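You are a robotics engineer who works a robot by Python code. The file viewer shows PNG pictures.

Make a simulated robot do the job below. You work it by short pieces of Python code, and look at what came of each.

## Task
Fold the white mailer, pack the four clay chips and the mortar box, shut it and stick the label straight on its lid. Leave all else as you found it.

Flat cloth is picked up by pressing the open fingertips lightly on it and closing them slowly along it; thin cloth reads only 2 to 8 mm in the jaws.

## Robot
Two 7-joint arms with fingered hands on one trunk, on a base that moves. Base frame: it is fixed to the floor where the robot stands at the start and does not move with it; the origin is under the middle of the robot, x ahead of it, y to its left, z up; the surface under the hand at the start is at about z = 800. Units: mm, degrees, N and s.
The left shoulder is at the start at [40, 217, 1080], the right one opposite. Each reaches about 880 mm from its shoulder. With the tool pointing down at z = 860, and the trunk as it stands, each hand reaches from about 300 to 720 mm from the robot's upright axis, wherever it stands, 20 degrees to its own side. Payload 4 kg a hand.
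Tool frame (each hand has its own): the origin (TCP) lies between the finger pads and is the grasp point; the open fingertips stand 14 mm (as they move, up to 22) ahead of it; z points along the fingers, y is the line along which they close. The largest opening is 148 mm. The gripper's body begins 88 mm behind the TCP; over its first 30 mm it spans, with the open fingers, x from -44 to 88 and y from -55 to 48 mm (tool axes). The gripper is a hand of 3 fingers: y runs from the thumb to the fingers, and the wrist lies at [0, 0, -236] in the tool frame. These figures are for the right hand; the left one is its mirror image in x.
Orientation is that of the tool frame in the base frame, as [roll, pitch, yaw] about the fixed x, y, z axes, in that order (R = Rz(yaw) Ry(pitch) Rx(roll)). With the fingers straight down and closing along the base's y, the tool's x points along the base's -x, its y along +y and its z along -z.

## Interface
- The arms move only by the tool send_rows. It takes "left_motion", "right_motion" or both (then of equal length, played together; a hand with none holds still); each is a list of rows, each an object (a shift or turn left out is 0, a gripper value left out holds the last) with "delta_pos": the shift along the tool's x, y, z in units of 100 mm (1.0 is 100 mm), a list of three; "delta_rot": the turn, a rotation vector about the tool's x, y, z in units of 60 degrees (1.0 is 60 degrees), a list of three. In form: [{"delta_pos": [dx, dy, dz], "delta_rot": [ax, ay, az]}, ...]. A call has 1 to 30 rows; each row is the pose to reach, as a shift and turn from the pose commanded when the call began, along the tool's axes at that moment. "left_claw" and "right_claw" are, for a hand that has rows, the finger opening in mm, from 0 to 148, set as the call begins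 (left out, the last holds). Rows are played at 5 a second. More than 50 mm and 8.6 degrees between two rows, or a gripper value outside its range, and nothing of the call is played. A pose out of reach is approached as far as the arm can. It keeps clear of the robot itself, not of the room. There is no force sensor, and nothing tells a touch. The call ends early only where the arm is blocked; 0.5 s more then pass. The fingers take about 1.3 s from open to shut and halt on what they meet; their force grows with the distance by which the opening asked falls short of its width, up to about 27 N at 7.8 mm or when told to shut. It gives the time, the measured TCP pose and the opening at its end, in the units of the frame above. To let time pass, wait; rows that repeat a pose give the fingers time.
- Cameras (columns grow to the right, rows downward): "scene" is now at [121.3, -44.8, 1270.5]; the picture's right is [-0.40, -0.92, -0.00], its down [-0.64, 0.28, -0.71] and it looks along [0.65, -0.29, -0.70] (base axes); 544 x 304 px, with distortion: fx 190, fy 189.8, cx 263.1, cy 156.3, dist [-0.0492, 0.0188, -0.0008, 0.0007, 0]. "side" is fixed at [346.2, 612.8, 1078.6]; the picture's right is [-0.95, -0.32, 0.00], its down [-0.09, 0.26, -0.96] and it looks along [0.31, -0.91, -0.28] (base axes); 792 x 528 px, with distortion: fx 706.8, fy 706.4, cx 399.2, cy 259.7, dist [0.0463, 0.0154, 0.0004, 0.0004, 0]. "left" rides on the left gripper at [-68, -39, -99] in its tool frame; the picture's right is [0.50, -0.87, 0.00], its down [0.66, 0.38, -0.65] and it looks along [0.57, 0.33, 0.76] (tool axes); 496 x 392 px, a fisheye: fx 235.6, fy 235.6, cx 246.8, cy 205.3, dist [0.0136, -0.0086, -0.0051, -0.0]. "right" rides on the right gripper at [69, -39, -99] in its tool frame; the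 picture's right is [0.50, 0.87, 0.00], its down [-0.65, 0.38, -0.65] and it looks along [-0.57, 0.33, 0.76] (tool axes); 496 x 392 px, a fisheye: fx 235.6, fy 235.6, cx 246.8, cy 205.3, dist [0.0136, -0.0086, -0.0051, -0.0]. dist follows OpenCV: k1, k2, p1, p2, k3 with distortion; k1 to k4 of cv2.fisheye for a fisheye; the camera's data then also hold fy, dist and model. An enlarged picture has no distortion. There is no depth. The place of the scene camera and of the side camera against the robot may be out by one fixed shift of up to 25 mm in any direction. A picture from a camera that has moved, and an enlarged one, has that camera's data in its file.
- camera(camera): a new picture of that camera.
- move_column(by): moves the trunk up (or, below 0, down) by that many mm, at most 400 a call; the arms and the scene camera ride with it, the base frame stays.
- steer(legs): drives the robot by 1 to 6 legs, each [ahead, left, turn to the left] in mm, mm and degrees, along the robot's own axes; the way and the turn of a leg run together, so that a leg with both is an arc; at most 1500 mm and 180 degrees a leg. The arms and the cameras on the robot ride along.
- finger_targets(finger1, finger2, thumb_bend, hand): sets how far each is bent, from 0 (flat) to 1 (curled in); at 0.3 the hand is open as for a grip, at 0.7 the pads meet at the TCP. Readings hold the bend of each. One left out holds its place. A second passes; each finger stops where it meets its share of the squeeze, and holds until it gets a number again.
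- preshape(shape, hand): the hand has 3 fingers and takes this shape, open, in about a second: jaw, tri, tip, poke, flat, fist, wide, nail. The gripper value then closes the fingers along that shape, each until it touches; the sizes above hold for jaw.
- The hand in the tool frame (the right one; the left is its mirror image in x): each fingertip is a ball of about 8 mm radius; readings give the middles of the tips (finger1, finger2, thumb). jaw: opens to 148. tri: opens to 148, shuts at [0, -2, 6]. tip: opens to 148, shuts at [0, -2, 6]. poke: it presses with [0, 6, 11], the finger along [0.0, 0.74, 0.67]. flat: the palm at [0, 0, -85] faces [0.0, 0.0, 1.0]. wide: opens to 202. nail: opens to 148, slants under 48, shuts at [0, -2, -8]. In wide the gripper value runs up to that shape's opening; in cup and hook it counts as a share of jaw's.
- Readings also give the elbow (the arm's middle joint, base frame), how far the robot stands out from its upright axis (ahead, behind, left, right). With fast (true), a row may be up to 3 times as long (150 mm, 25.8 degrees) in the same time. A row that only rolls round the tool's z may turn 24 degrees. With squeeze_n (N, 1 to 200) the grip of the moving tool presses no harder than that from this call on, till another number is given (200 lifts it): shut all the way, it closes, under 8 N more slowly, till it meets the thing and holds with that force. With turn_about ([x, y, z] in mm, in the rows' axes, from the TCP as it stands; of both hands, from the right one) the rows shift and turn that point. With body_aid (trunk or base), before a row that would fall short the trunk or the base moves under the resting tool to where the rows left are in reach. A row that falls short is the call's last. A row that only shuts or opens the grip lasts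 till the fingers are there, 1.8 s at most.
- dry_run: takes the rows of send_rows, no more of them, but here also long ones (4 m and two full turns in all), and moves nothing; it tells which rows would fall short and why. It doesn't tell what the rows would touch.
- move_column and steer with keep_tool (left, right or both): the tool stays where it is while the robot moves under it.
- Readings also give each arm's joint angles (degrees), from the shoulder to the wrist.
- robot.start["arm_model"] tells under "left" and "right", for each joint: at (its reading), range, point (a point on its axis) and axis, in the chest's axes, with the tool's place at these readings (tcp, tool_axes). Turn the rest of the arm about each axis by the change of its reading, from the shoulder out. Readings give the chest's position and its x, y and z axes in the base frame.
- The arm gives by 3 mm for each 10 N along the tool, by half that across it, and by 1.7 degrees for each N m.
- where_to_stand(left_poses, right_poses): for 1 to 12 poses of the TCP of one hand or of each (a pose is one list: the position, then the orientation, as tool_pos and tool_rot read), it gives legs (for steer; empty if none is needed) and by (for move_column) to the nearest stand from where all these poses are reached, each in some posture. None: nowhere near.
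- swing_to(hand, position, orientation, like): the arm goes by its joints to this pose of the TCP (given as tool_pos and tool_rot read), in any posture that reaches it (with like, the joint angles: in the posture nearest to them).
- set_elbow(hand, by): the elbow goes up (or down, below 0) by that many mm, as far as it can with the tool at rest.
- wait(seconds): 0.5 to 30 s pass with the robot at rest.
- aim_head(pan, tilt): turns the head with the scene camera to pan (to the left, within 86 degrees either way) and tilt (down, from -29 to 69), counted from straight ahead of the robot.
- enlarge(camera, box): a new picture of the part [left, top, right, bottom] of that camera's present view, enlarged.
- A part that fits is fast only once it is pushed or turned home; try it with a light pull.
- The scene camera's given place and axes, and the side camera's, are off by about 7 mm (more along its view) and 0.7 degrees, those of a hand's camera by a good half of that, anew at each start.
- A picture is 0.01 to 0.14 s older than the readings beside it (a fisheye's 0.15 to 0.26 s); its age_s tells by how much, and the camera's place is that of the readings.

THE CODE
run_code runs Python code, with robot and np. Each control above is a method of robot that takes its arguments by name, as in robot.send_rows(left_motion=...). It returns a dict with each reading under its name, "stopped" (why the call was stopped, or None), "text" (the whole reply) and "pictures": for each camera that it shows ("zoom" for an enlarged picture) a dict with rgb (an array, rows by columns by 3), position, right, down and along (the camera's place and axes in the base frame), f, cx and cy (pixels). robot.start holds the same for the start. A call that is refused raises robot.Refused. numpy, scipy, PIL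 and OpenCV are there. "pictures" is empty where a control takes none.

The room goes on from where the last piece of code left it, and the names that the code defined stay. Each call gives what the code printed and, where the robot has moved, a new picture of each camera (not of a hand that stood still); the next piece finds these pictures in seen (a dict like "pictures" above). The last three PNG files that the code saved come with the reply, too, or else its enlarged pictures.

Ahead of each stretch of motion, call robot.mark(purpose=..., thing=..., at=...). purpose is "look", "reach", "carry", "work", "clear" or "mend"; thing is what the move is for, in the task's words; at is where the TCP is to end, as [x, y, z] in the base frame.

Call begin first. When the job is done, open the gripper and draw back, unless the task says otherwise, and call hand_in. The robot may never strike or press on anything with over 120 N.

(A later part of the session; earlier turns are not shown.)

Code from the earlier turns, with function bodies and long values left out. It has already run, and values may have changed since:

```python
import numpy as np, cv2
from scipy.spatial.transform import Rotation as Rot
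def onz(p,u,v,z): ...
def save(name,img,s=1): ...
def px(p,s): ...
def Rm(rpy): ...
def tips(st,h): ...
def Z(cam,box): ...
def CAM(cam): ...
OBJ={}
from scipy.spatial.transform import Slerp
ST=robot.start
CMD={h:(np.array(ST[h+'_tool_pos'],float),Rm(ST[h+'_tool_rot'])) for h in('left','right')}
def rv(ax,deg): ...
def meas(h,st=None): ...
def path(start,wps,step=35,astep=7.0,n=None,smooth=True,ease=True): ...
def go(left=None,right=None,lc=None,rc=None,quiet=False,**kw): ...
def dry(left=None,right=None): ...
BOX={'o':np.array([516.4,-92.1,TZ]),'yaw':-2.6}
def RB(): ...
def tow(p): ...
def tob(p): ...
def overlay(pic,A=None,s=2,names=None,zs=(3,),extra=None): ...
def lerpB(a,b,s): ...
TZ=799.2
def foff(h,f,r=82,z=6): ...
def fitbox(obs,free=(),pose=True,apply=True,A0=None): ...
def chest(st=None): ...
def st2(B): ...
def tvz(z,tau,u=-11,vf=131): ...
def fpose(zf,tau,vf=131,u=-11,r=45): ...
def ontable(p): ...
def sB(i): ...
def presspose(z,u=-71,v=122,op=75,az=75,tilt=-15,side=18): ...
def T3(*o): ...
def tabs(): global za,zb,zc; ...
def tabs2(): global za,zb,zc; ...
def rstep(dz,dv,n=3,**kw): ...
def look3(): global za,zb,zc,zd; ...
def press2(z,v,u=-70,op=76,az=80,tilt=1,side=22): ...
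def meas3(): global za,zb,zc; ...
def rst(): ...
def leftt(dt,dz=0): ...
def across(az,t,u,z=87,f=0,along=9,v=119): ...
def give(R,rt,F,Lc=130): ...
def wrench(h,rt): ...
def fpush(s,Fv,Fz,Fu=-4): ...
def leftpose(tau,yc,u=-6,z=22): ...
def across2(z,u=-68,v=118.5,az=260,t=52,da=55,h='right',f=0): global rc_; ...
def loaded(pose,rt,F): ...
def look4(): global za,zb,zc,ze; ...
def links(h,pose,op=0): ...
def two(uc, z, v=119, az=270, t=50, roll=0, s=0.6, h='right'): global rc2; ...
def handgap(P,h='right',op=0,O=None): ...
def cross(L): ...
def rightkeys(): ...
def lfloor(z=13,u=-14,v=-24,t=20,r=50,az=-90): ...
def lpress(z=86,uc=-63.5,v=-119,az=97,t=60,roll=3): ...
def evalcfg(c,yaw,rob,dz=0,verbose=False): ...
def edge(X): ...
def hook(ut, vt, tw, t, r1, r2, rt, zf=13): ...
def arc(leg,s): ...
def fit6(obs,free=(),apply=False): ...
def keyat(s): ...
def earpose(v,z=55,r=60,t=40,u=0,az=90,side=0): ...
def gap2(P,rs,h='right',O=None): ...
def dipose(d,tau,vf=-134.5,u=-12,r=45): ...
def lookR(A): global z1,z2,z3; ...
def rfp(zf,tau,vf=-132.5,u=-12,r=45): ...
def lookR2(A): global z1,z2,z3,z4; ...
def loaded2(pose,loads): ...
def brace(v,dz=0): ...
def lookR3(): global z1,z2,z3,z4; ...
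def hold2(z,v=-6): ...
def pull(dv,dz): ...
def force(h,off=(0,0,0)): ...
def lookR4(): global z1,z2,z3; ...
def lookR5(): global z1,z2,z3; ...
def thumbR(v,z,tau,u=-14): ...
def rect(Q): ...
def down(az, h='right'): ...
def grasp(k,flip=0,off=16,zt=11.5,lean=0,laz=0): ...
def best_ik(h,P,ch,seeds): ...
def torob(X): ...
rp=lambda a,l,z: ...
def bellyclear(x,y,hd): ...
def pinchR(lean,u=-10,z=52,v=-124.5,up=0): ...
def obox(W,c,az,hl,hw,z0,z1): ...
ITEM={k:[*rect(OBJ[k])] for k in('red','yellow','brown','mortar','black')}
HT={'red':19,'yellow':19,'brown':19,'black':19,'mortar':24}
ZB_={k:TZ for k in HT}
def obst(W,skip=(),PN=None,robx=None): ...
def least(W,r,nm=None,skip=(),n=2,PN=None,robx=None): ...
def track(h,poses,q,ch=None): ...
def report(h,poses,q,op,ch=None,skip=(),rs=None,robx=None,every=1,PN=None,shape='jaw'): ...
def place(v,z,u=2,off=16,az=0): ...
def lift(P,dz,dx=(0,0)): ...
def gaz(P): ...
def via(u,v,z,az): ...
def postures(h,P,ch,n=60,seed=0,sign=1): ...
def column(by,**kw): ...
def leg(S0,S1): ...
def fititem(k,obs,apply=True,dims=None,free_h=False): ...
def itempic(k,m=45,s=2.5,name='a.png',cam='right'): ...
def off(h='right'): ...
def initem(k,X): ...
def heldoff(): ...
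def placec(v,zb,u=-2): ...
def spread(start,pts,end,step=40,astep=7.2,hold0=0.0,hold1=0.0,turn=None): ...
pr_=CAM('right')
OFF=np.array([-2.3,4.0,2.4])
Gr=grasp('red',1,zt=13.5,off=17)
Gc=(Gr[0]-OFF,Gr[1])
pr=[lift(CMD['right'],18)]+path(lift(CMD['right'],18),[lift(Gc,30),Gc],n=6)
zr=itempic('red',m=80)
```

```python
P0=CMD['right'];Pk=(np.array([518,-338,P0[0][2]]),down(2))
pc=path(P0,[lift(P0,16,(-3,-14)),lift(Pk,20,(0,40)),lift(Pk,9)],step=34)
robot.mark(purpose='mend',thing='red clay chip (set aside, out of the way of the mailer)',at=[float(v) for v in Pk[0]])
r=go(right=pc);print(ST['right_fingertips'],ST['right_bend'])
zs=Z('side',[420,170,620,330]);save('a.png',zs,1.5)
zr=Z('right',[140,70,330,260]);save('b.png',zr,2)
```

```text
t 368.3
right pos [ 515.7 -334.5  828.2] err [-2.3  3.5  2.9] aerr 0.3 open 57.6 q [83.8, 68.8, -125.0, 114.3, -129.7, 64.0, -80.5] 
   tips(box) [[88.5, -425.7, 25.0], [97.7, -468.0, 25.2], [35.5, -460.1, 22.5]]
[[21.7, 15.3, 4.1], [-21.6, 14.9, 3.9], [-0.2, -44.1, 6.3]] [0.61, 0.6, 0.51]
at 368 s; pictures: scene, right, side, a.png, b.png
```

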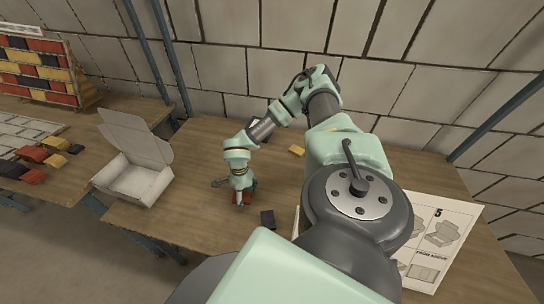

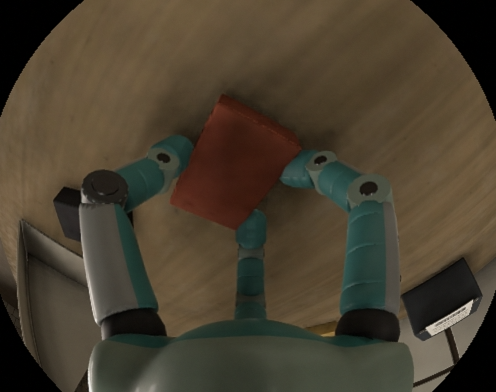

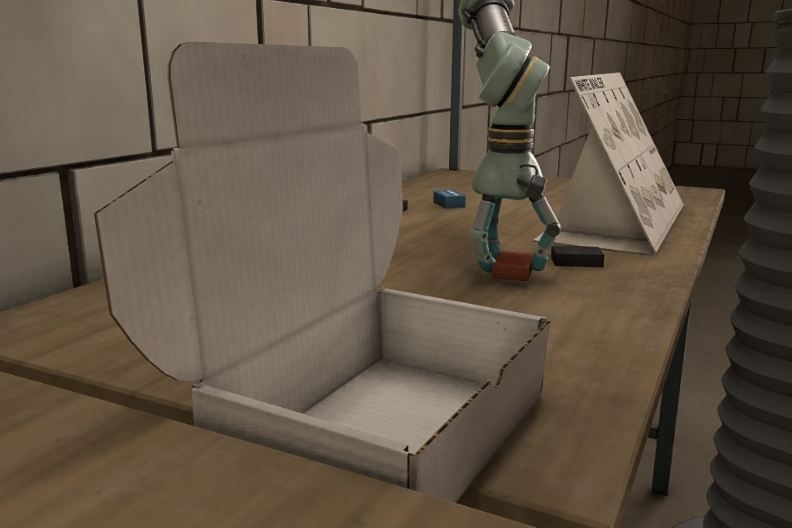

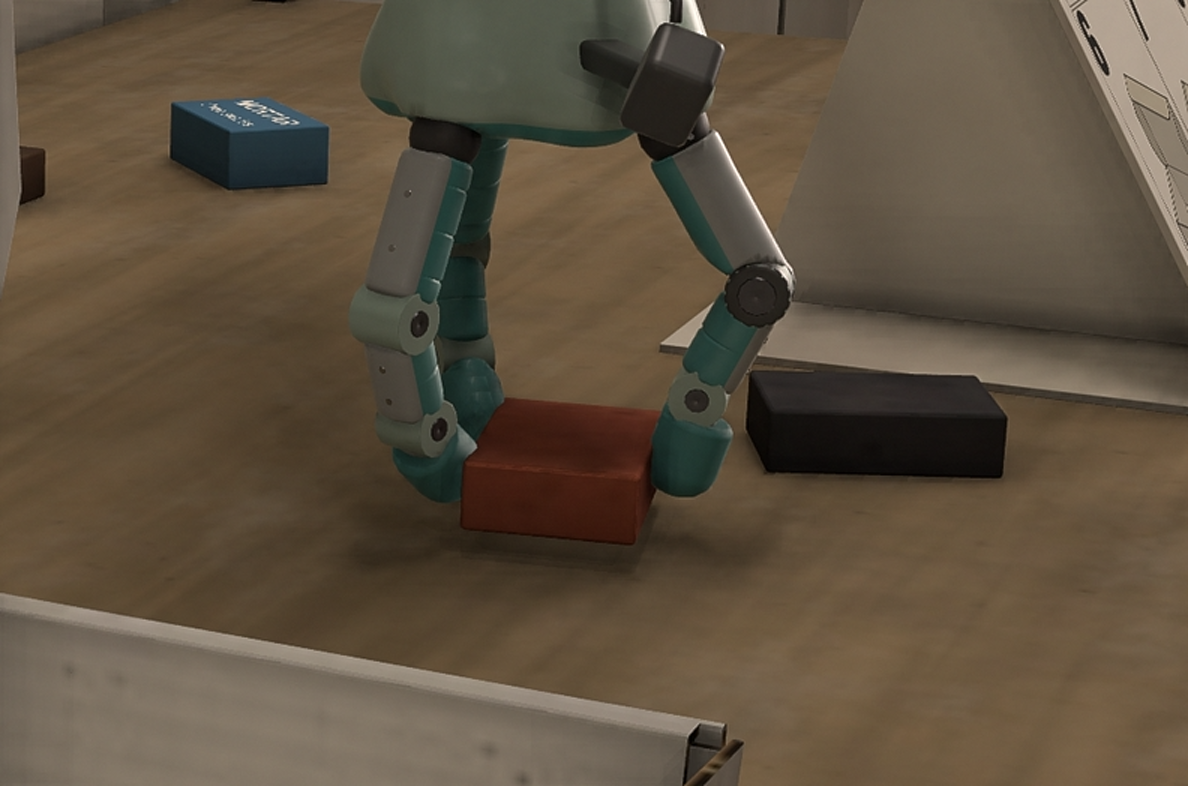

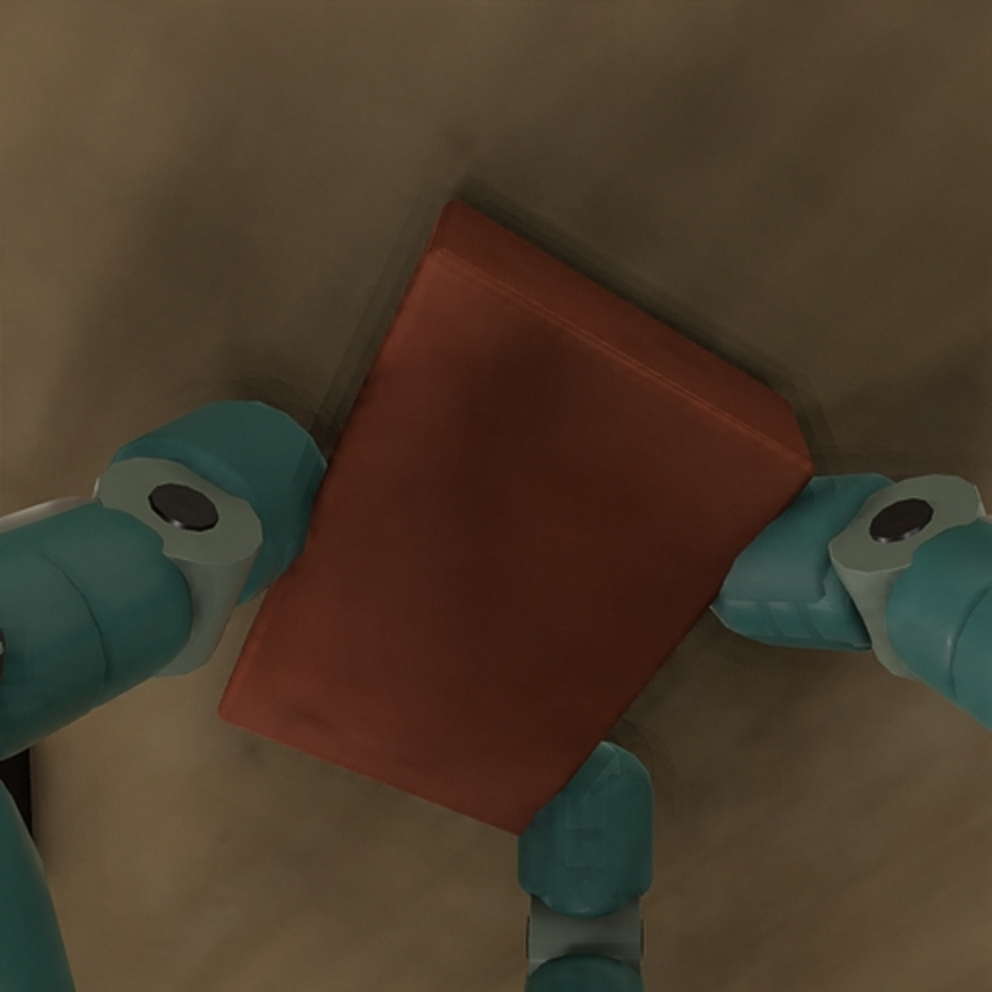

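```python
OFF=np.array([-2.3,3.0,2.4])
def leaned(az,lean,laz): return rv(np.cross([0,0,1],[np.cos(np.radians(laz)),np.sin(np.radians(laz)),0]),lean)@down(az)
def tipat(X,R,f=0,r=54,h='right'): return (np.array(X,float)-R@foff(h,f,r)-OFF,R)
Rh=leaned(12,8,-116);Xh=tow([5,-96,53]);H0=tipat(Xh,Rh)
Xe=np.array([503,-208,TZ+53]);H1=tipat(Xe,leaned(12,3,-116))
Pset=lift(CMD['right'],-10.3)
pa=[Pset]+path(Pset,[lift(Pset,35),(np.array([505,-230,895.]),leaned(6,3,-116)),tipat(Xh+[-5,-40,52],Rh),tipat(Xh+[0,-2,32],Rh),H0],step=44)
pb=path(H0,[H1],step=27)
print(len(pa),len(pb))
ITEM['red']=[np.array([501.5,-335,818.5]),92.,69,47]
q=report('right',[(p[0]+OFF,p[1]) for p in pa],ST['right_joint angles'],92,chest(),('table','red'))
Bs=dict(BOX);Be=dict(o=np.array([492,-99,TZ]),yaw=3.)
for i in (2,5,len(pb)-1):
    BOX.update(lerpB(Bs,Be,(i+1)/len(pb)));report('right',[(pb[i][0]+OFF,pb[i][1])],q,92,chest(),('table','iR','sR','oR'))
BOX.update(Bs)
dry(right=pa+pb);
```

```text
13 11
0 [ 516 -335  817] [  82   68 -125  112 -129   62  -81] e0 elb z 1230 | black:f2_2=69 card:wrist=157 | arm card=118
1 [ 516 -335  842] [  86   70 -125  115 -128   66  -83] e0 elb z 1241 | black:tip2=73 card:wrist=157 | arm card=123
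2 [ 515 -333  859] [  88   71 -125  116 -127   68  -84] e0 elb z 1248 | black:tip2=79 card:wrist=159 | arm card=128
3 [ 513 -314  875] [  90   69 -124  116 -126   70  -85] e0 elb z 1254 | black:tip2=102 card:wrist=177 | arm card=136
4 [ 508 -274  889] [  92   64 -122  114 -124   72  -86] e0 elb z 1259 | black:tip1=138 dR:f0_1=141 | arm card=140
5 [ 503 -228  897] [  92   58 -120  108 -121   72  -87] e0 elb z 1262 | dR:f0_1=100 oR:f0_2=158 | arm card=145
6 [ 498 -185  900] [  91   52 -118  103 -119   72  -88] e0 elb z 1261 | dR:f0_1=70 oR:f0_2=119 | arm card=151
7 [ 492 -140  901] [  91   46 -117   96 -117   71  -91] e0 elb z 1259 | dR:f0_1=56 oR:f0_2=79 | arm dR=135
8 [488 -99 902] [  90   41 -115   89 -115   71  -94] e0 elb z 1255 | oR:tip0=44 sR:tip0=44 | arm dR=124
9 [487 -65 903] [  89   36 -114   82 -113   70  -98] e0 elb z 1250 | oR:tip0=23 sR:tip0=23 | arm tuck=111
10 [490 -34 892] [  86   31 -113   71 -110   70 -104] e0 elb z 1237 | iR:tip0=14 sR:tip0=14 | arm tuck=89
11 [492 -25 875] [  84   29 -112   66 -109   69 -106] e0 elb z 1223 | iR:tip0=12 sR:tip0=12 | arm tuck=80
12 [492 -24 851] [  81   28 -112   63 -109   67 -106] e0 elb z 1206 | iR:tip0=13 sR:f0_2=15 | arm dR=77
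0 [491 -76 852] [  83   35 -114   78 -114   66  -98] e0 elb z 1218 | F:f2_2=32 base:tip2=42 | arm tuck=73
0 [ 489 -156  853] [  84   46 -116   95 -121   68  -91] e0 elb z 1227 | base:tip0=42 F:f2_2=45 | arm tuck=80
0 [ 486 -260  855] [  83   60 -117  112 -130   70  -87] e0 elb z 1232 | red:tip1=22 F:f2_2=38 | arm tuck=80
every row is in reach
right fingertips at the last pose, as now bent (base frame): [[496.0, -235.0, 852.0], [505.0, -278.0, 850.0], [443.0, -268.0, 847.0]]
at 368 s; pictures: scene, side
```

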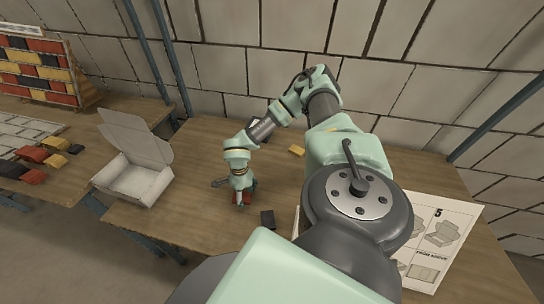

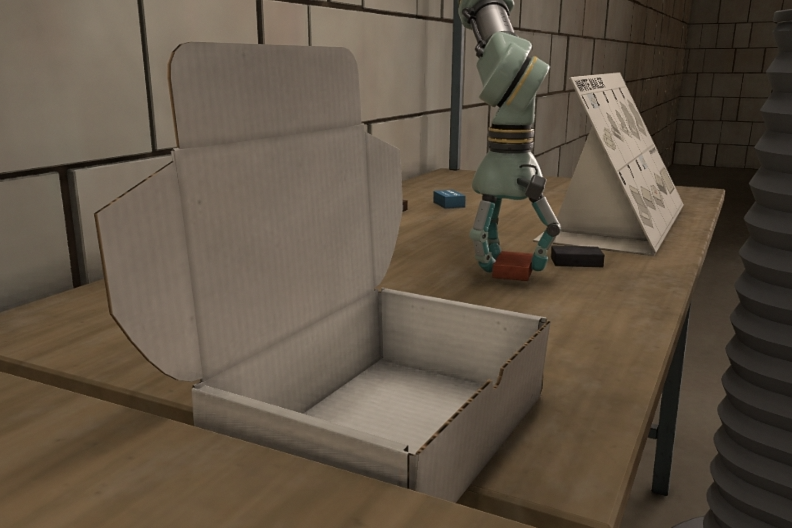

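```python
r=go(right=[lift(CMD['right'],-6),Pset]);Gred=CMD['right']
robot.mark(purpose='mend',thing='white mailer (back from the end of the table)',at=[float(v) for v in H1[0]])
r=go(right=pa,rc=92)
zs=Z('side',[330,180,620,400]);save('a.png',zs,1.5)
```

```text
t 369.1
right pos [ 514.4 -334.   818.7] err [-3.6  4.   3.7] aerr 0.3 open 57.6 q [82.2, 67.9, -124.8, 112.9, -129.8, 62.5, -79.9] 
   tips(box) [[87.2, -425.4, 15.5], [96.4, -467.7, 15.6], [34.1, -459.9, 13.0]]
t 374.0
right pos [491.  -23.4 850.5] err [-3.   4.1  2.2] aerr 0.3 open 90.9 q [81.2, 28.4, -111.1, 65.2, -111.2, 67.5, -104.7] 
   tips(box) [[4.6, -95.9, 52.7], [40.3, -179.6, 42.8], [-52.4, -167.6, 40.0]]
at 374 s; pictures: scene, right, side, a.png
```

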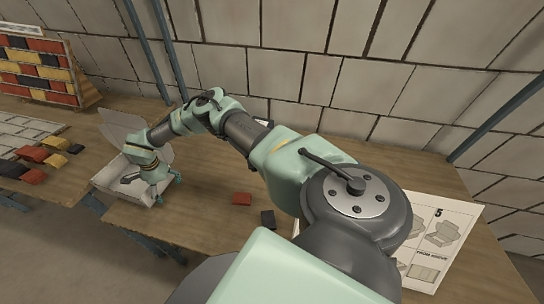

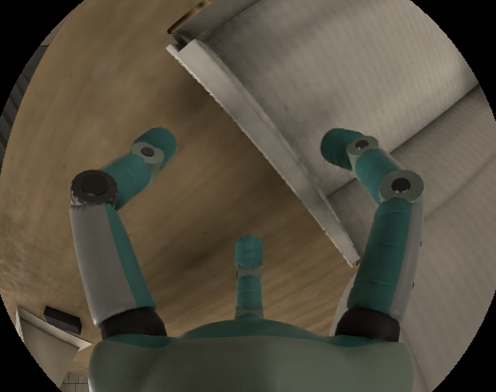

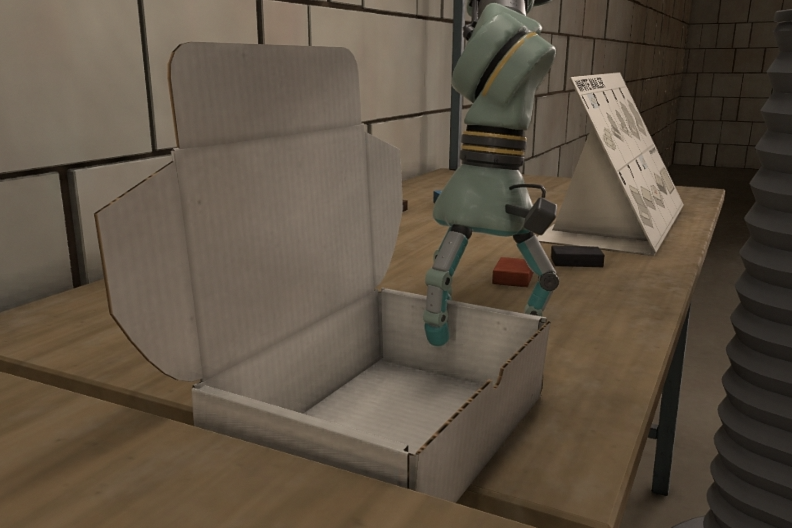

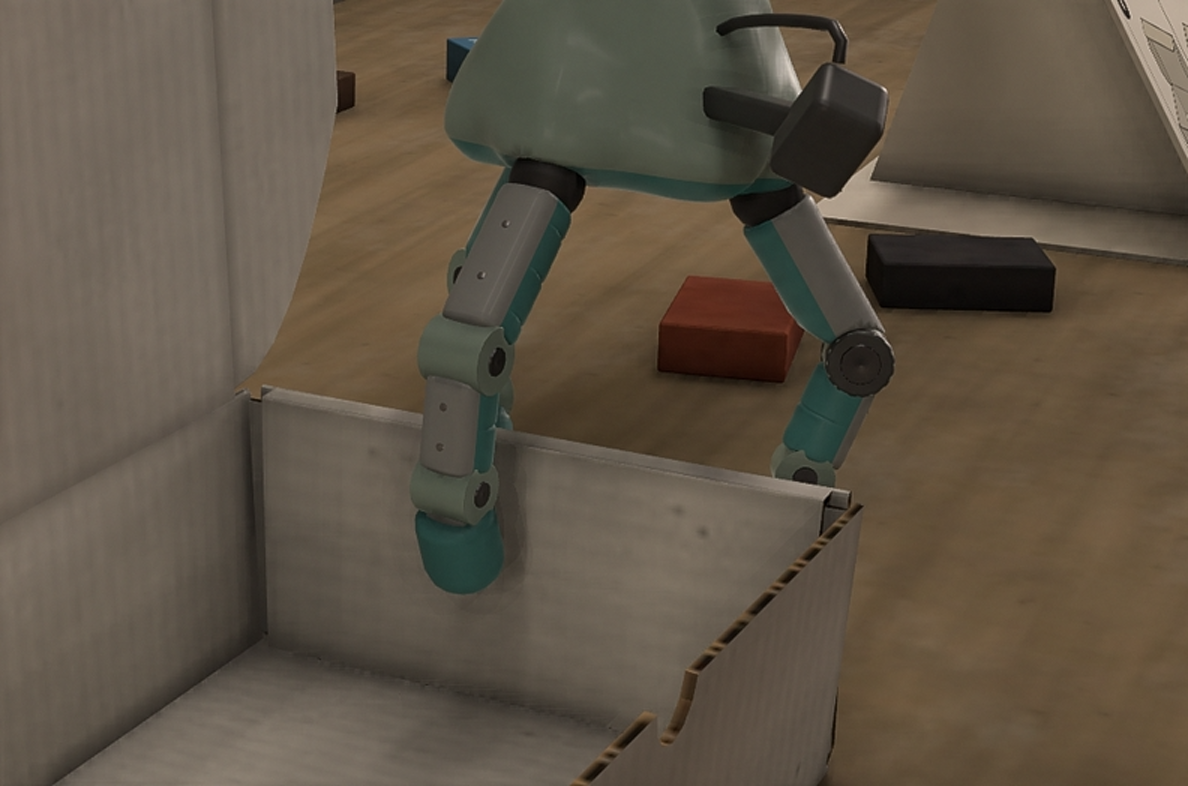

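```python
n=13;ss=np.arange(1,n+1)/n;ss=ss-0.75*np.sin(2*np.pi*ss)/(2*np.pi)
sl=Slerp([0,1],Rot.from_matrix([H0[1],H1[1]]))
pb=[(H0[0]*(1-s)+H1[0]*s,sl(s).as_matrix()) for s in np.clip(ss,0,1)]
r=go(right=pb)
BOX.update(Be)
zs=Z('side',[330,190,630,430]);save('a.png',overlay(zs,s=2,names=['oL','oR'],zs=(0,)))
pr_=CAM('right');save('b.png',overlay(pr_,s=2.5,names=['oR','iR','B','F','base'],zs=(3,)))
```

```text
t 377.5
right pos [ 485.8 -260.5  854.9] err [-2.7  2.1  1.9] aerr 0.4 open 92.8 q [86.0, 59.7, -121.1, 113.5, -129.4, 68.1, -84.7] 
   tips(box) [[42.1, -329.0, 53.4], [78.6, -414.1, 48.7], [-14.2, -402.7, 47.5]]
at 378 s; pictures: scene, right, side, a.png, b.png
```

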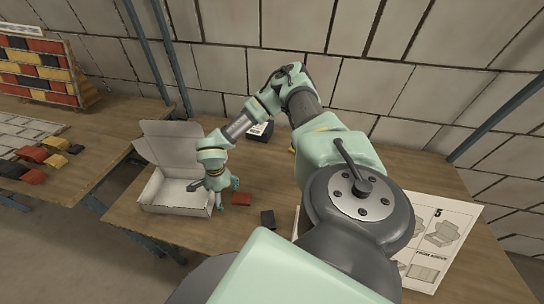

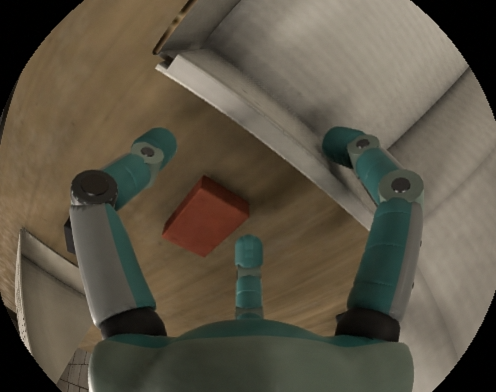

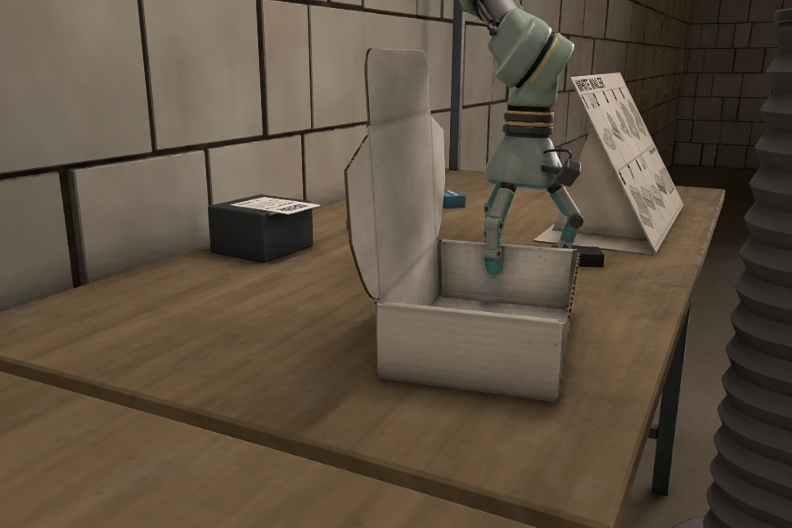

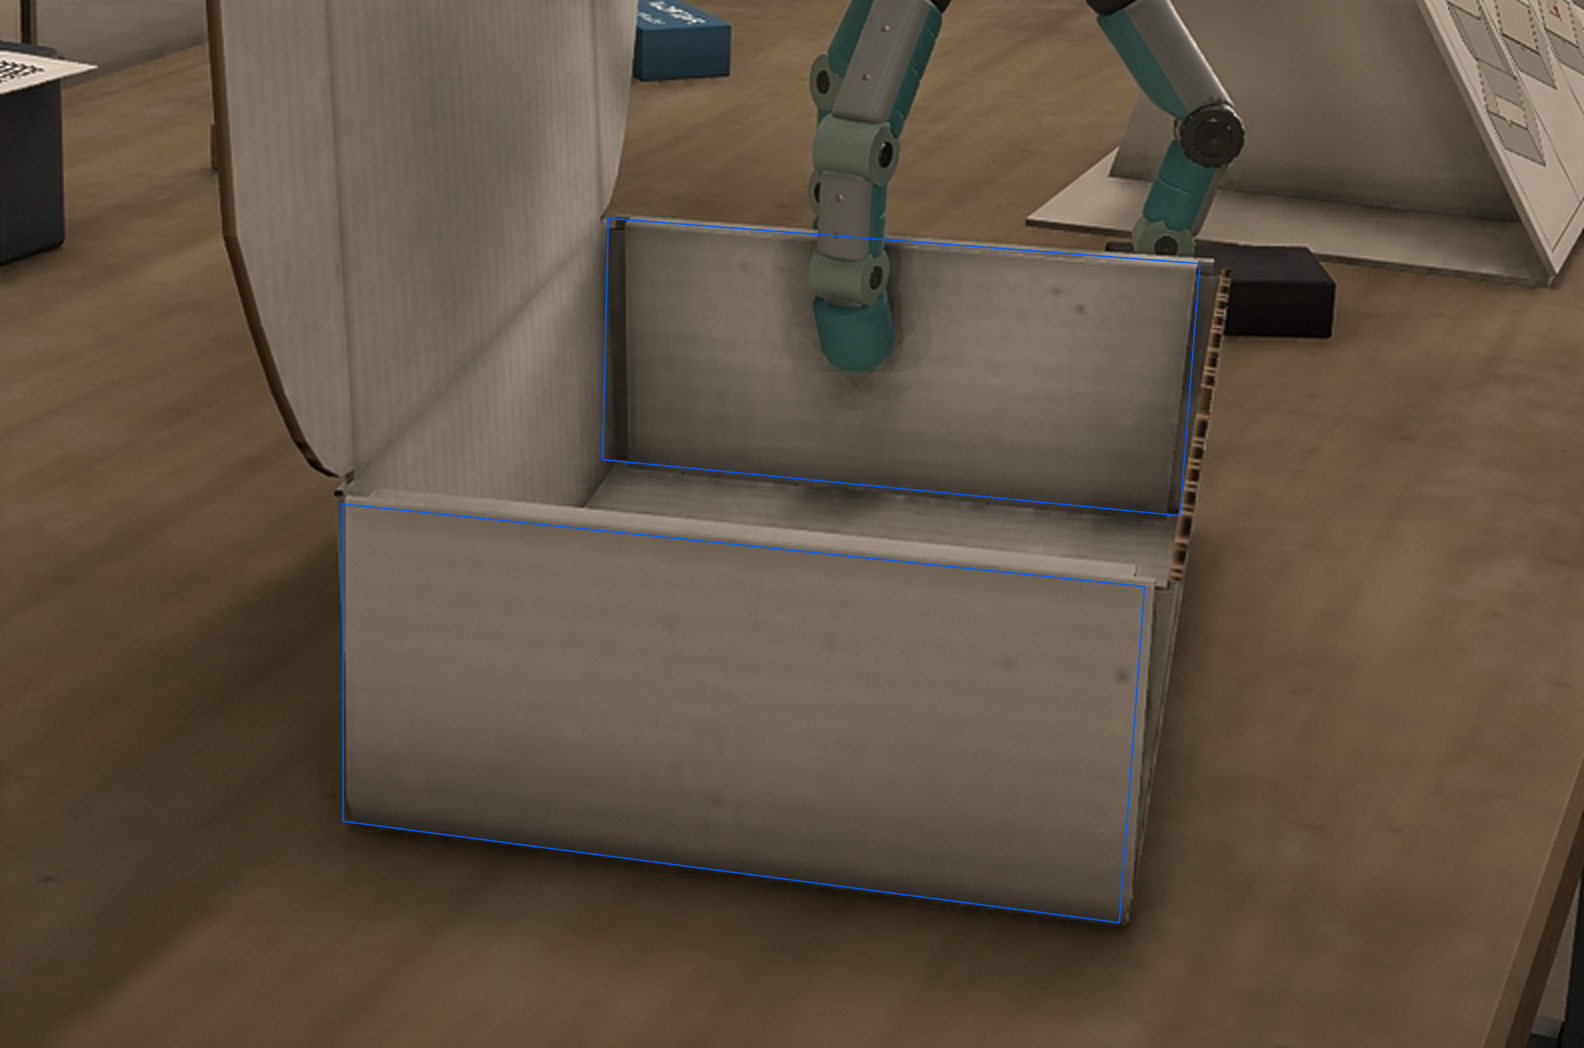

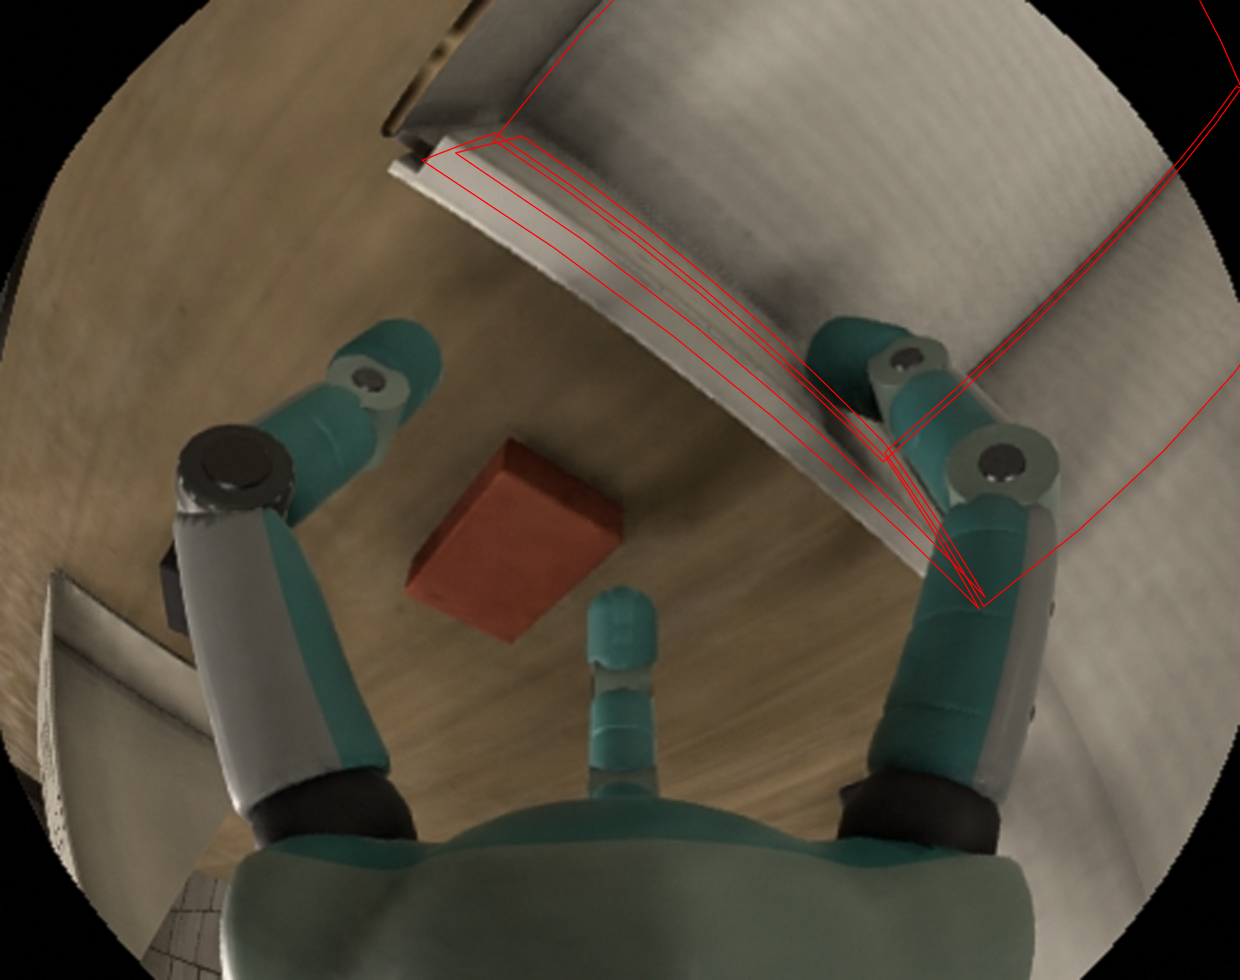

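```python
obs=[(zs,2,(345,498),'oL',(82,197),0),(zs,2,(1153,581),'oL',(-82,197),0),(zs,2,(350,815),'oL',(82,124.6),0),(zs,2,(1127,923),'oL',(-82,124.6),0),(zs,2,(615,217),'oR',(82,-197),0),(zs,2,(1214,259),'oR',(-82,-197),0),(pr_,2.5,(388,168),'oR',(-82,-197),0)]
fitbox(obs);eu,ev,ez=RB().T
fititem('red',[(pr_,2.5,p,1) for p in [(503,470),(624,537),(512,643),(405,591)]]+[(pr_,2.5,(511,437),0)])
Gr=grasp('red',1,zt=13.3,off=17);Gc=(Gr[0]-np.array([-2.8,3.5,2.8]),Gr[1]);print(gaz(Gr),Gc[0],Gred[0])
P0=CMD['right']
pr=path(P0,[lift(P0,22,(0,6)),lift(P0,47,(2,-8)),(np.array([505,-305,896.]),down(6)),lift(Gc,45),Gc],step=24)
q=report('right',[(p[0]+OFF,p[1]) for p in pr],ST['right_joint angles'],92,chest(),('table',))
```

```text
fit [ 489.9 -100.7] yaw 2.52 {} res mm [1.3 1.  0.5 0.6 1.6 1.4 0.5]
red [0, 1, 2, 3, 4] centre [ 501.1 -331.2] shift [-0.4  3.8] az 92.7 (92.0) dims [68.2 46.3  0. ] res 0.8
2.6756847054489605 [ 520.9 -334.   815.7] [ 518. -338.  815.]
0 [ 486 -254  869] [  88   60 -121  113 -127   69  -86] e0 elb z 1247 | iR:tip0=6 sR:f0_2=7 | arm tuck=76
1 [ 486 -255  886] [  90   61 -121  115 -127   72  -87] e0 elb z 1256 | iR:tip0=8 sR:tip0=8 | arm tuck=80
2 [ 488 -268  902] [  93   63 -121  118 -127   74  -89] e0 elb z 1264 | iR:tip0=16 sR:tip0=16 | arm tuck=89
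3 [ 498 -292  900] [  93   67 -122  118 -125   75  -89] e0 elb z 1264 | oR:tip0=18 sR:tip0=18 | arm tuck=89
4 [ 509 -314  891] [  92   70 -122  118 -125   74  -89] e0 elb z 1260 | oR:f0_2=33 sR:f0_2=33 | arm tuck=91
5 [ 518 -330  869] [  89   71 -123  116 -127   70  -87] e0 elb z 1252 | dR:f0_1=29 red:tip2=39 | arm dR=83
6 [ 519 -331  850] [  86   70 -123  114 -127   67  -85] e0 elb z 1244 | red:tip2=21 dR:f0_1=31 | arm dR=70
7 [ 519 -331  833] [  83   69 -124  113 -128   64  -84] e0 elb z 1237 | red:tip2=8 dR:f0_1=36 | arm dR=59
8 [ 519 -331  818] [  81   68 -124  111 -128   62  -83] e0 elb z 1229 | red:tip2=5 oR:f0_1=37 | arm dR=51
at 378 s; pictures: none, as the robot has not moved
```

```python
robot.mark(purpose='reach',thing='red clay chip',at=[float(v) for v in Gr[0]])
r=go(right=pr,rc=96);print(initem('red',tips(ST,'right')))
r=go(right=[Gc],rc=44,squeeze_n=12)
print(initem('red',tips(ST,'right')),ST['right_fingertips'],ST['right_bend'])
def heldoff():
    t=np.array(ST['right_fingertips']);return -((t[0,1]+t[1,1])/2+t[2,1])/2, meas('right')[0][2]-TZ
def placec(v,zb,u=-2,az=0,OFFp=(-2.7,3.0,2.2)):
    o,zt=heldoff();R=down(BOX['yaw']+az);return (tow([u,v,zb+zt])-R@np.array([0,-o,0.])-np.array(OFFp),R)
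Pl=placec(42,3.2);print(heldoff())
P0=CMD['right']
pc=spread(P0,[P0[0]+[-4,0,60],tow([6,-190,138]),tow([8,-110,146]),tow([10,10,122]),Pl[0]+[0,-2,55]],Pl,step=40);print(len(pc))
q=report('right',[(p[0]+OFF,p[1]) for p in pc],ST['right_joint angles'],0,chest(),('table','red','base'),rs=[27,27,45])
```

```text
t 380.0
right pos [ 517.8 -330.1  816.5] err [-3.1  3.9  0.8] aerr 0.2 open 95.8 q [80.5, 67.4, -123.0, 111.5, -129.3, 62.4, -81.6] 
   tips(box) [[45.1, -182.6, 11.2], [45.1, -278.7, 11.6], [-38.4, -230.1, 11.2]]
[[ 48.1 -44.1  11.2]
 [-48.  -43.9  11.6]
 [  0.8  39.5  11.2]]
t 381.6
right pos [ 518.  -330.   816.4] err [-2.9  4.   0.7] aerr 0.3 open 57.6 q [80.5, 67.4, -123.0, 111.5, -129.3, 62.4, -81.6] 
   tips(box) [[35.6, -207.5, 13.3], [35.8, -252.8, 12.6], [-23.8, -230.6, 10.6]]
[[ 23.3 -34.6  13.3]
 [-22.  -34.7  12.6]
 [  0.4  24.9  10.6]] [[22.8, 17.7, 3.9], [-22.5, 17.7, 4.7], [0.0, -41.8, 6.5]] [0.59, 0.6, 0.52]
(np.float64(12.049999999999999), np.float64(17.199999999999932))
15
0 [ 518 -331  833] [  82   68 -123  112 -128   64  -84] e0 elb z 1237 | dR:palm=41 oR:f0_1=47 | arm dR=59
1 [ 517 -331  850] [  85   70 -123  114 -128   67  -85] e0 elb z 1244 | dR:palm=42 oR:f0_1=50 | arm dR=71
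2 [ 515 -331  871] [  88   71 -122  117 -127   71  -86] e0 elb z 1253 | dR:f0_1=40 oR:f0_1=58 | arm dR=86
3 [ 511 -325  899] [  92   72 -122  119 -126   76  -88] e0 elb z 1263 | dR:f0_1=42 oR:f0_2=63 | arm tuck=100
4 [ 503 -299  933] [  97   69 -120  119 -123   81  -89] e0 elb z 1276 | dR:f0_1=51 lid:f0_1=61 | arm tuck=100
5 [ 501 -264  944] [  97   64 -118  115 -120   82  -89] e0 elb z 1282 | dR:palm=52 lid:f0_1=52 | arm tuck=88
6 [ 501 -218  947] [  96   57 -116  107 -116   82  -91] e0 elb z 1284 | tuck:palm=43 lid:palm=44 | arm tuck=76
7 [ 499 -170  945] [  94   50 -114   98 -113   81  -93] e0 elb z 1281 | tuck:palm=42 lid:palm=43 | arm tuck=71
8 [ 498 -123  937] [  92   43 -113   87 -110   81  -97] e0 elb z 1272 | lid:palm=41 tuck:palm=41 | arm tuck=65
9 [497 -89 924] [  90   37 -112   78 -108   81 -101] e0 elb z 1260 | lid:palm=39 tuck:palm=40 | arm tuck=57
10 [498 -66 894] [  85   32 -111   68 -107   79 -104] e0 elb z 1236 | lid:palm=35 tuck:wrist=40 | arm tuck=42
11 [498 -60 865] [  82   30 -111   63 -106   76 -105] e0 elb z 1216 | iL:f0_1=30 sL:f0_1=30 | arm tuck=36
12 [498 -59 846] [  80   29 -110   60 -106   75 -106] e0 elb z 1203 | iL:f0_1=22 sL:f0_1=22 | arm tuck=34
13 [498 -58 831] [  78   28 -110   58 -106   74 -107] e0 elb z 1192 | iL:f0_1=18 sL:f0_1=18 | arm tuck=33
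14 [498 -58 820] [  76   27 -110   56 -106   73 -107] e0 elb z 1184 | iL:f0_1=18 sL:f0_0=20 | arm tuck=32
at 382 s; pictures: scene, right, side
```

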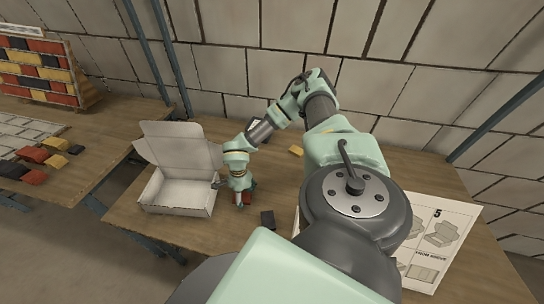

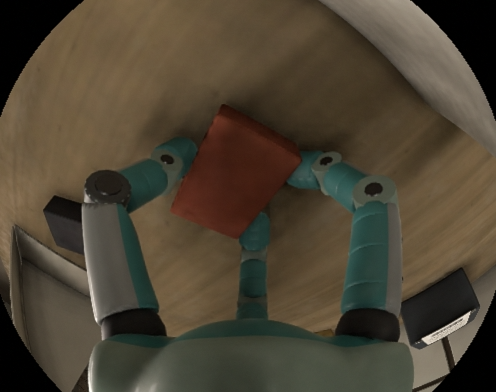

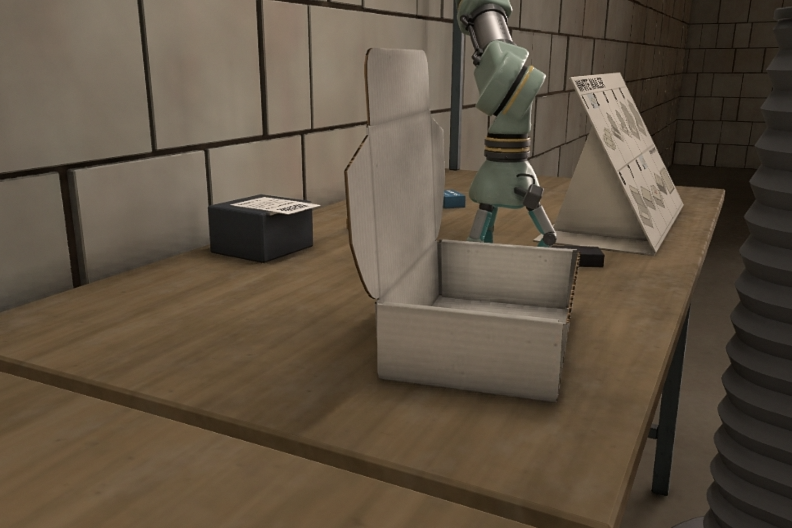

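```python
Pl=placec(41,3.4,u=2)
pc=spread(P0,[P0[0]+[-4,0,60],tow([6,-190,138]),tow([9,-110,146]),tow([13,10,122]),Pl[0]+[0,-2,55]],Pl,step=40)
robot.mark(purpose='carry',thing='red clay chip',at=[float(v) for v in Pl[0]])
r=go(right=pc);print(ST['right_fingertips'],meas('right')[0][2]-TZ)
```

```text
t 385.2
right pos [501.5 -57.7 819.4] err [-3.3  4.4  1.8] aerr 0.4 open 57.8 q [77.6, 28.1, -110.5, 58.6, -106.0, 72.5, -106.2] 
   tips(box) [[28.8, 66.6, 15.5], [28.3, 19.4, 16.3], [-29.5, 42.1, 14.2]]
[[24.1, 15.4, 4.7], [-23.1, 14.7, 4.0], [-0.1, -43.0, 5.9]] 20.199999999999932
at 385 s; pictures: scene, right, side
```

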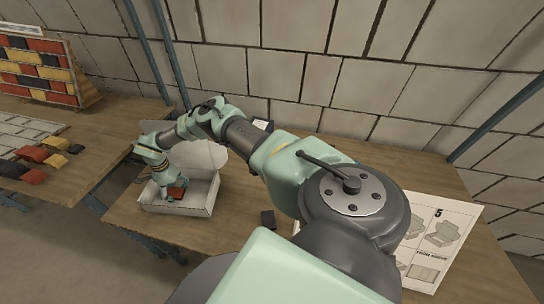

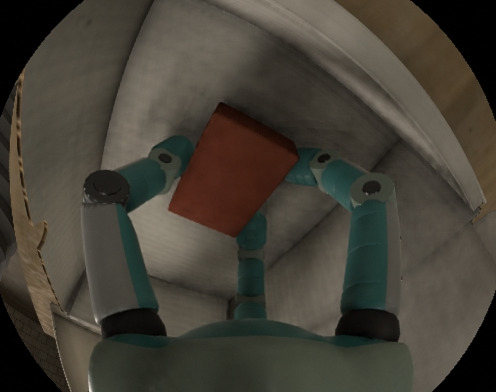

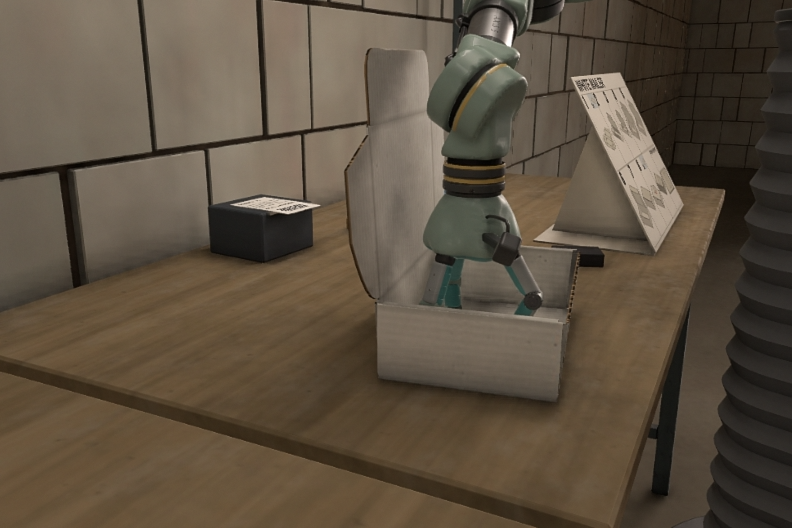

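```python
def setitem(k,zb):
    p,R=meas('right');o,zt=heldoff();c=p+R@np.array([0,-o,0]);ITEM[k]=[np.array([c[0],c[1],TZ+zb+HT[k]]),gaz((p,R))+90,ITEM[k][2],ITEM[k][3]];ZB_[k]=TZ+zb
    Rz=Rm([0,0,ITEM[k][1]]);OBJ[k]=ITEM[k][0]+np.array([[i*ITEM[k][2]/2,j*ITEM[k][3]/2,0] for i,j in((1,1),(1,-1),(-1,-1),(-1,1))])@Rz.T;print(k,'box',tob(ITEM[k][0]).round(1))
setitem('red',3)
OFF=np.array([-2.8,4.0,1.8])
Gy=grasp('yellow',1,zt=13,off=16);print(gaz(Gy))
P0=CMD['right'];pre=lift((Gy[0]-OFF,Gy[1]),42)
pr=[P0]+spread(P0,[P0[0]+[0,-2,55],tow([12,-10,104]),tow([10,-150,110]),tow([45,-285,100]),np.array([720,-500,890.]),pre[0]+[-12,8,22]],pre,step=46,hold0=0.3,hold1=0.05);print(len(pr))
q=report('right',[(p[0]+OFF,p[1]) for p in pr],ST['right_joint angles'],96,chest(),('table','base'))
dry(right=pr+[(Gy[0]-OFF,Gy[1])]);
```

```text
red box [-0.5 42.3 22. ]
-31.928790405354892
23
0 [502 -58 819] [  77   27 -110   56 -105   73 -108] e0 elb z 1184 | iL:f0_1=7 sL:f0_1=8 | arm tuck=29
1 [502 -58 837] [  79   28 -111   59 -105   74 -107] e0 elb z 1196 | iL:f0_1=9 sL:f0_1=9 | arm tuck=30
2 [502 -59 854] [  81   30 -111   61 -106   75 -106] e0 elb z 1208 | iL:f0_1=12 sL:f0_1=12 | arm tuck=31
3 [502 -60 871] [  83   31 -111   64 -106   77 -106] e0 elb z 1220 | iL:f0_2=16 sL:f0_2=16 | arm tuck=32
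4 [501 -73 890] [  86   34 -112   70 -107   78 -103] e0 elb z 1236 | lid:palm=32 F:f2_2=33 | arm tuck=38
5 [ 500 -106  905] [  88   40 -112   81 -110   78  -98] e0 elb z 1250 | lid:palm=36 F:tip2=37 | arm tuck=46
6 [ 500 -139  908] [  89   45 -113   89 -112   78  -95] e0 elb z 1256 | iR:tip1=33 sR:tip1=33 | arm tuck=48
7 [ 501 -177  910] [  90   50 -114   97 -115   78  -91] e0 elb z 1260 | iR:tip1=21 oR:tip1=21 | arm tuck=50
8 [ 502 -218  911] [  91   56 -115  105 -118   78  -86] e0 elb z 1262 | iR:tip2=22 sR:tip2=22 | arm tuck=54
9 [ 505 -261  911] [  91   63 -117  112 -122   78  -83] e0 elb z 1262 | iR:tip0=22 sR:tip0=22 | arm tuck=66
10 [ 514 -306  908] [  92   70 -118  117 -124   78  -82] e0 elb z 1261 | dR:f0_1=26 oR:tip0=37 | arm tuck=87
11 [ 530 -350  904] [  92   78 -119  120 -126   78  -84] e0 elb z 1259 | dR:f0_1=19 lid:f0_1=76 | arm dR=113
12 [ 549 -386  901] [  92   84 -120  120 -127   77  -88] e0 elb z 1258 | dR:f0_1=49 black:tip2=88 | arm card=118
13 [ 577 -414  899] [  92   89 -120  116 -125   77  -93] e0 elb z 1257 | dR:cam=53 black:tip2=96 | arm card=116
14 [ 612 -438  897] [  92   92 -119  110 -122   76 -100] e0 elb z 1257 | dR:cam=59 black:tip2=118 | arm card=127
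15 [ 650 -459  895] [  92   94 -119  103 -117   75 -107] e0 elb z 1257 | dR:cam=86 disp:f0_2=116 | arm card=139
16 [ 686 -478  894] [  92   94 -119   94 -113   74 -113] e0 elb z 1257 | yellow:tip1=88 disp:f0_2=98 | arm card=139
17 [ 717 -496  892] [  92   93 -120   87 -108   73 -119] e0 elb z 1256 | yellow:tip1=67 disp:f0_2=88 | arm card=139
18 [ 747 -515  890] [  92   92 -121   78 -103   72 -125] e0 elb z 1256 | yellow:tip1=58 disp:f0_2=88 | arm card=139
19 [ 774 -533  887] [  90   90 -123   69  -96   71 -131] e0 elb z 1255 | yellow:tip1=56 brown:tip1=99 | arm wall=127
20 [ 793 -545  883] [  88   87 -124   61  -90   69 -135] e0 elb z 1253 | yellow:tip1=52 brown:tip1=87 | arm wall=107
21 [ 802 -551  875] [  84   85 -124   56  -84   67 -137] e0 elb z 1249 | yellow:tip1=46 brown:tip1=78 | arm wall=97
22 [ 807 -554  860] [  80   83 -125   52  -77   65 -141] e0 elb z 1241 | yellow:tip2=32 brown:tip1=68 | arm wall=92
every row is in reach
right fingertips at the last pose, as now bent (base frame): [[834.0, -542.0, 813.0], [808.0, -582.0, 813.0], [771.0, -532.0, 812.0]]
at 385 s; pictures: scene, side
```

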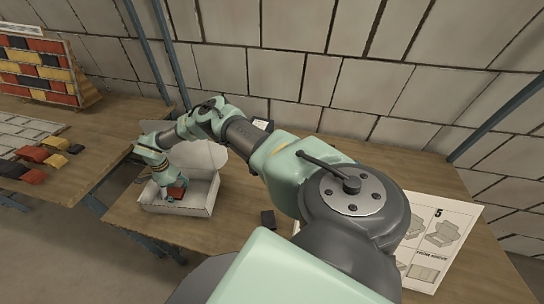

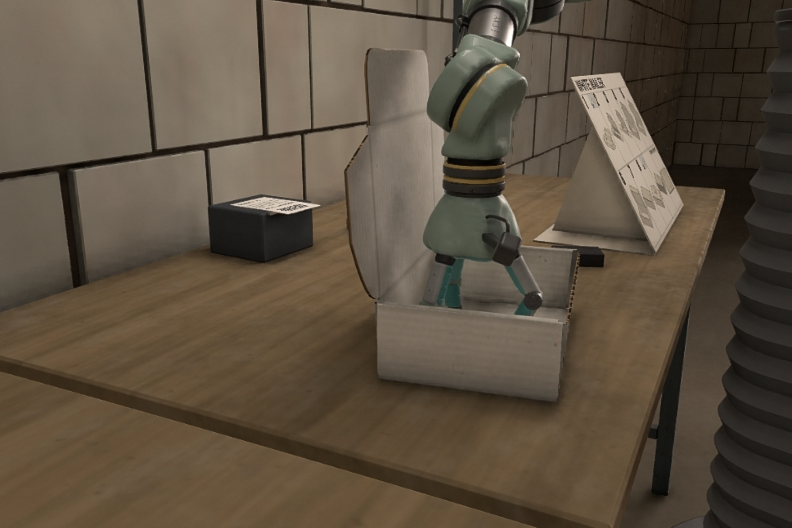

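```python
pr=[P0]+spread(P0,[P0[0]+[0,-2,55],tow([10,-10,106]),tow([3,-160,112]),tow([32,-295,102]),np.array([720,-503,890.]),pre[0]+[-12,8,22]],pre,step=46,hold0=0.3,hold1=0.05)
robot.mark(purpose='reach',thing='yellow clay chip',at=[float(v) for v in Gy[0]])
r=go(right=pr,rc=96);print(ST['right_elbow'])
zr=itempic('yellow',s=2)
```

```text
t 392.0
right pos [ 808.8 -553.7  859.3] err [-0.9  4.2  0.9] aerr 0.2 open 95.7 q [78.3, 83.9, -121.2, 53.5, -79.7, 65.4, -139.3] 
   tips(box) [[348.8, -442.4, 54.1], [295.4, -521.3, 54.0], [252.8, -435.0, 54.9]]
[581.7, -641.5, 1241.1]
at 392 s; pictures: scene, right, side, a.png
```

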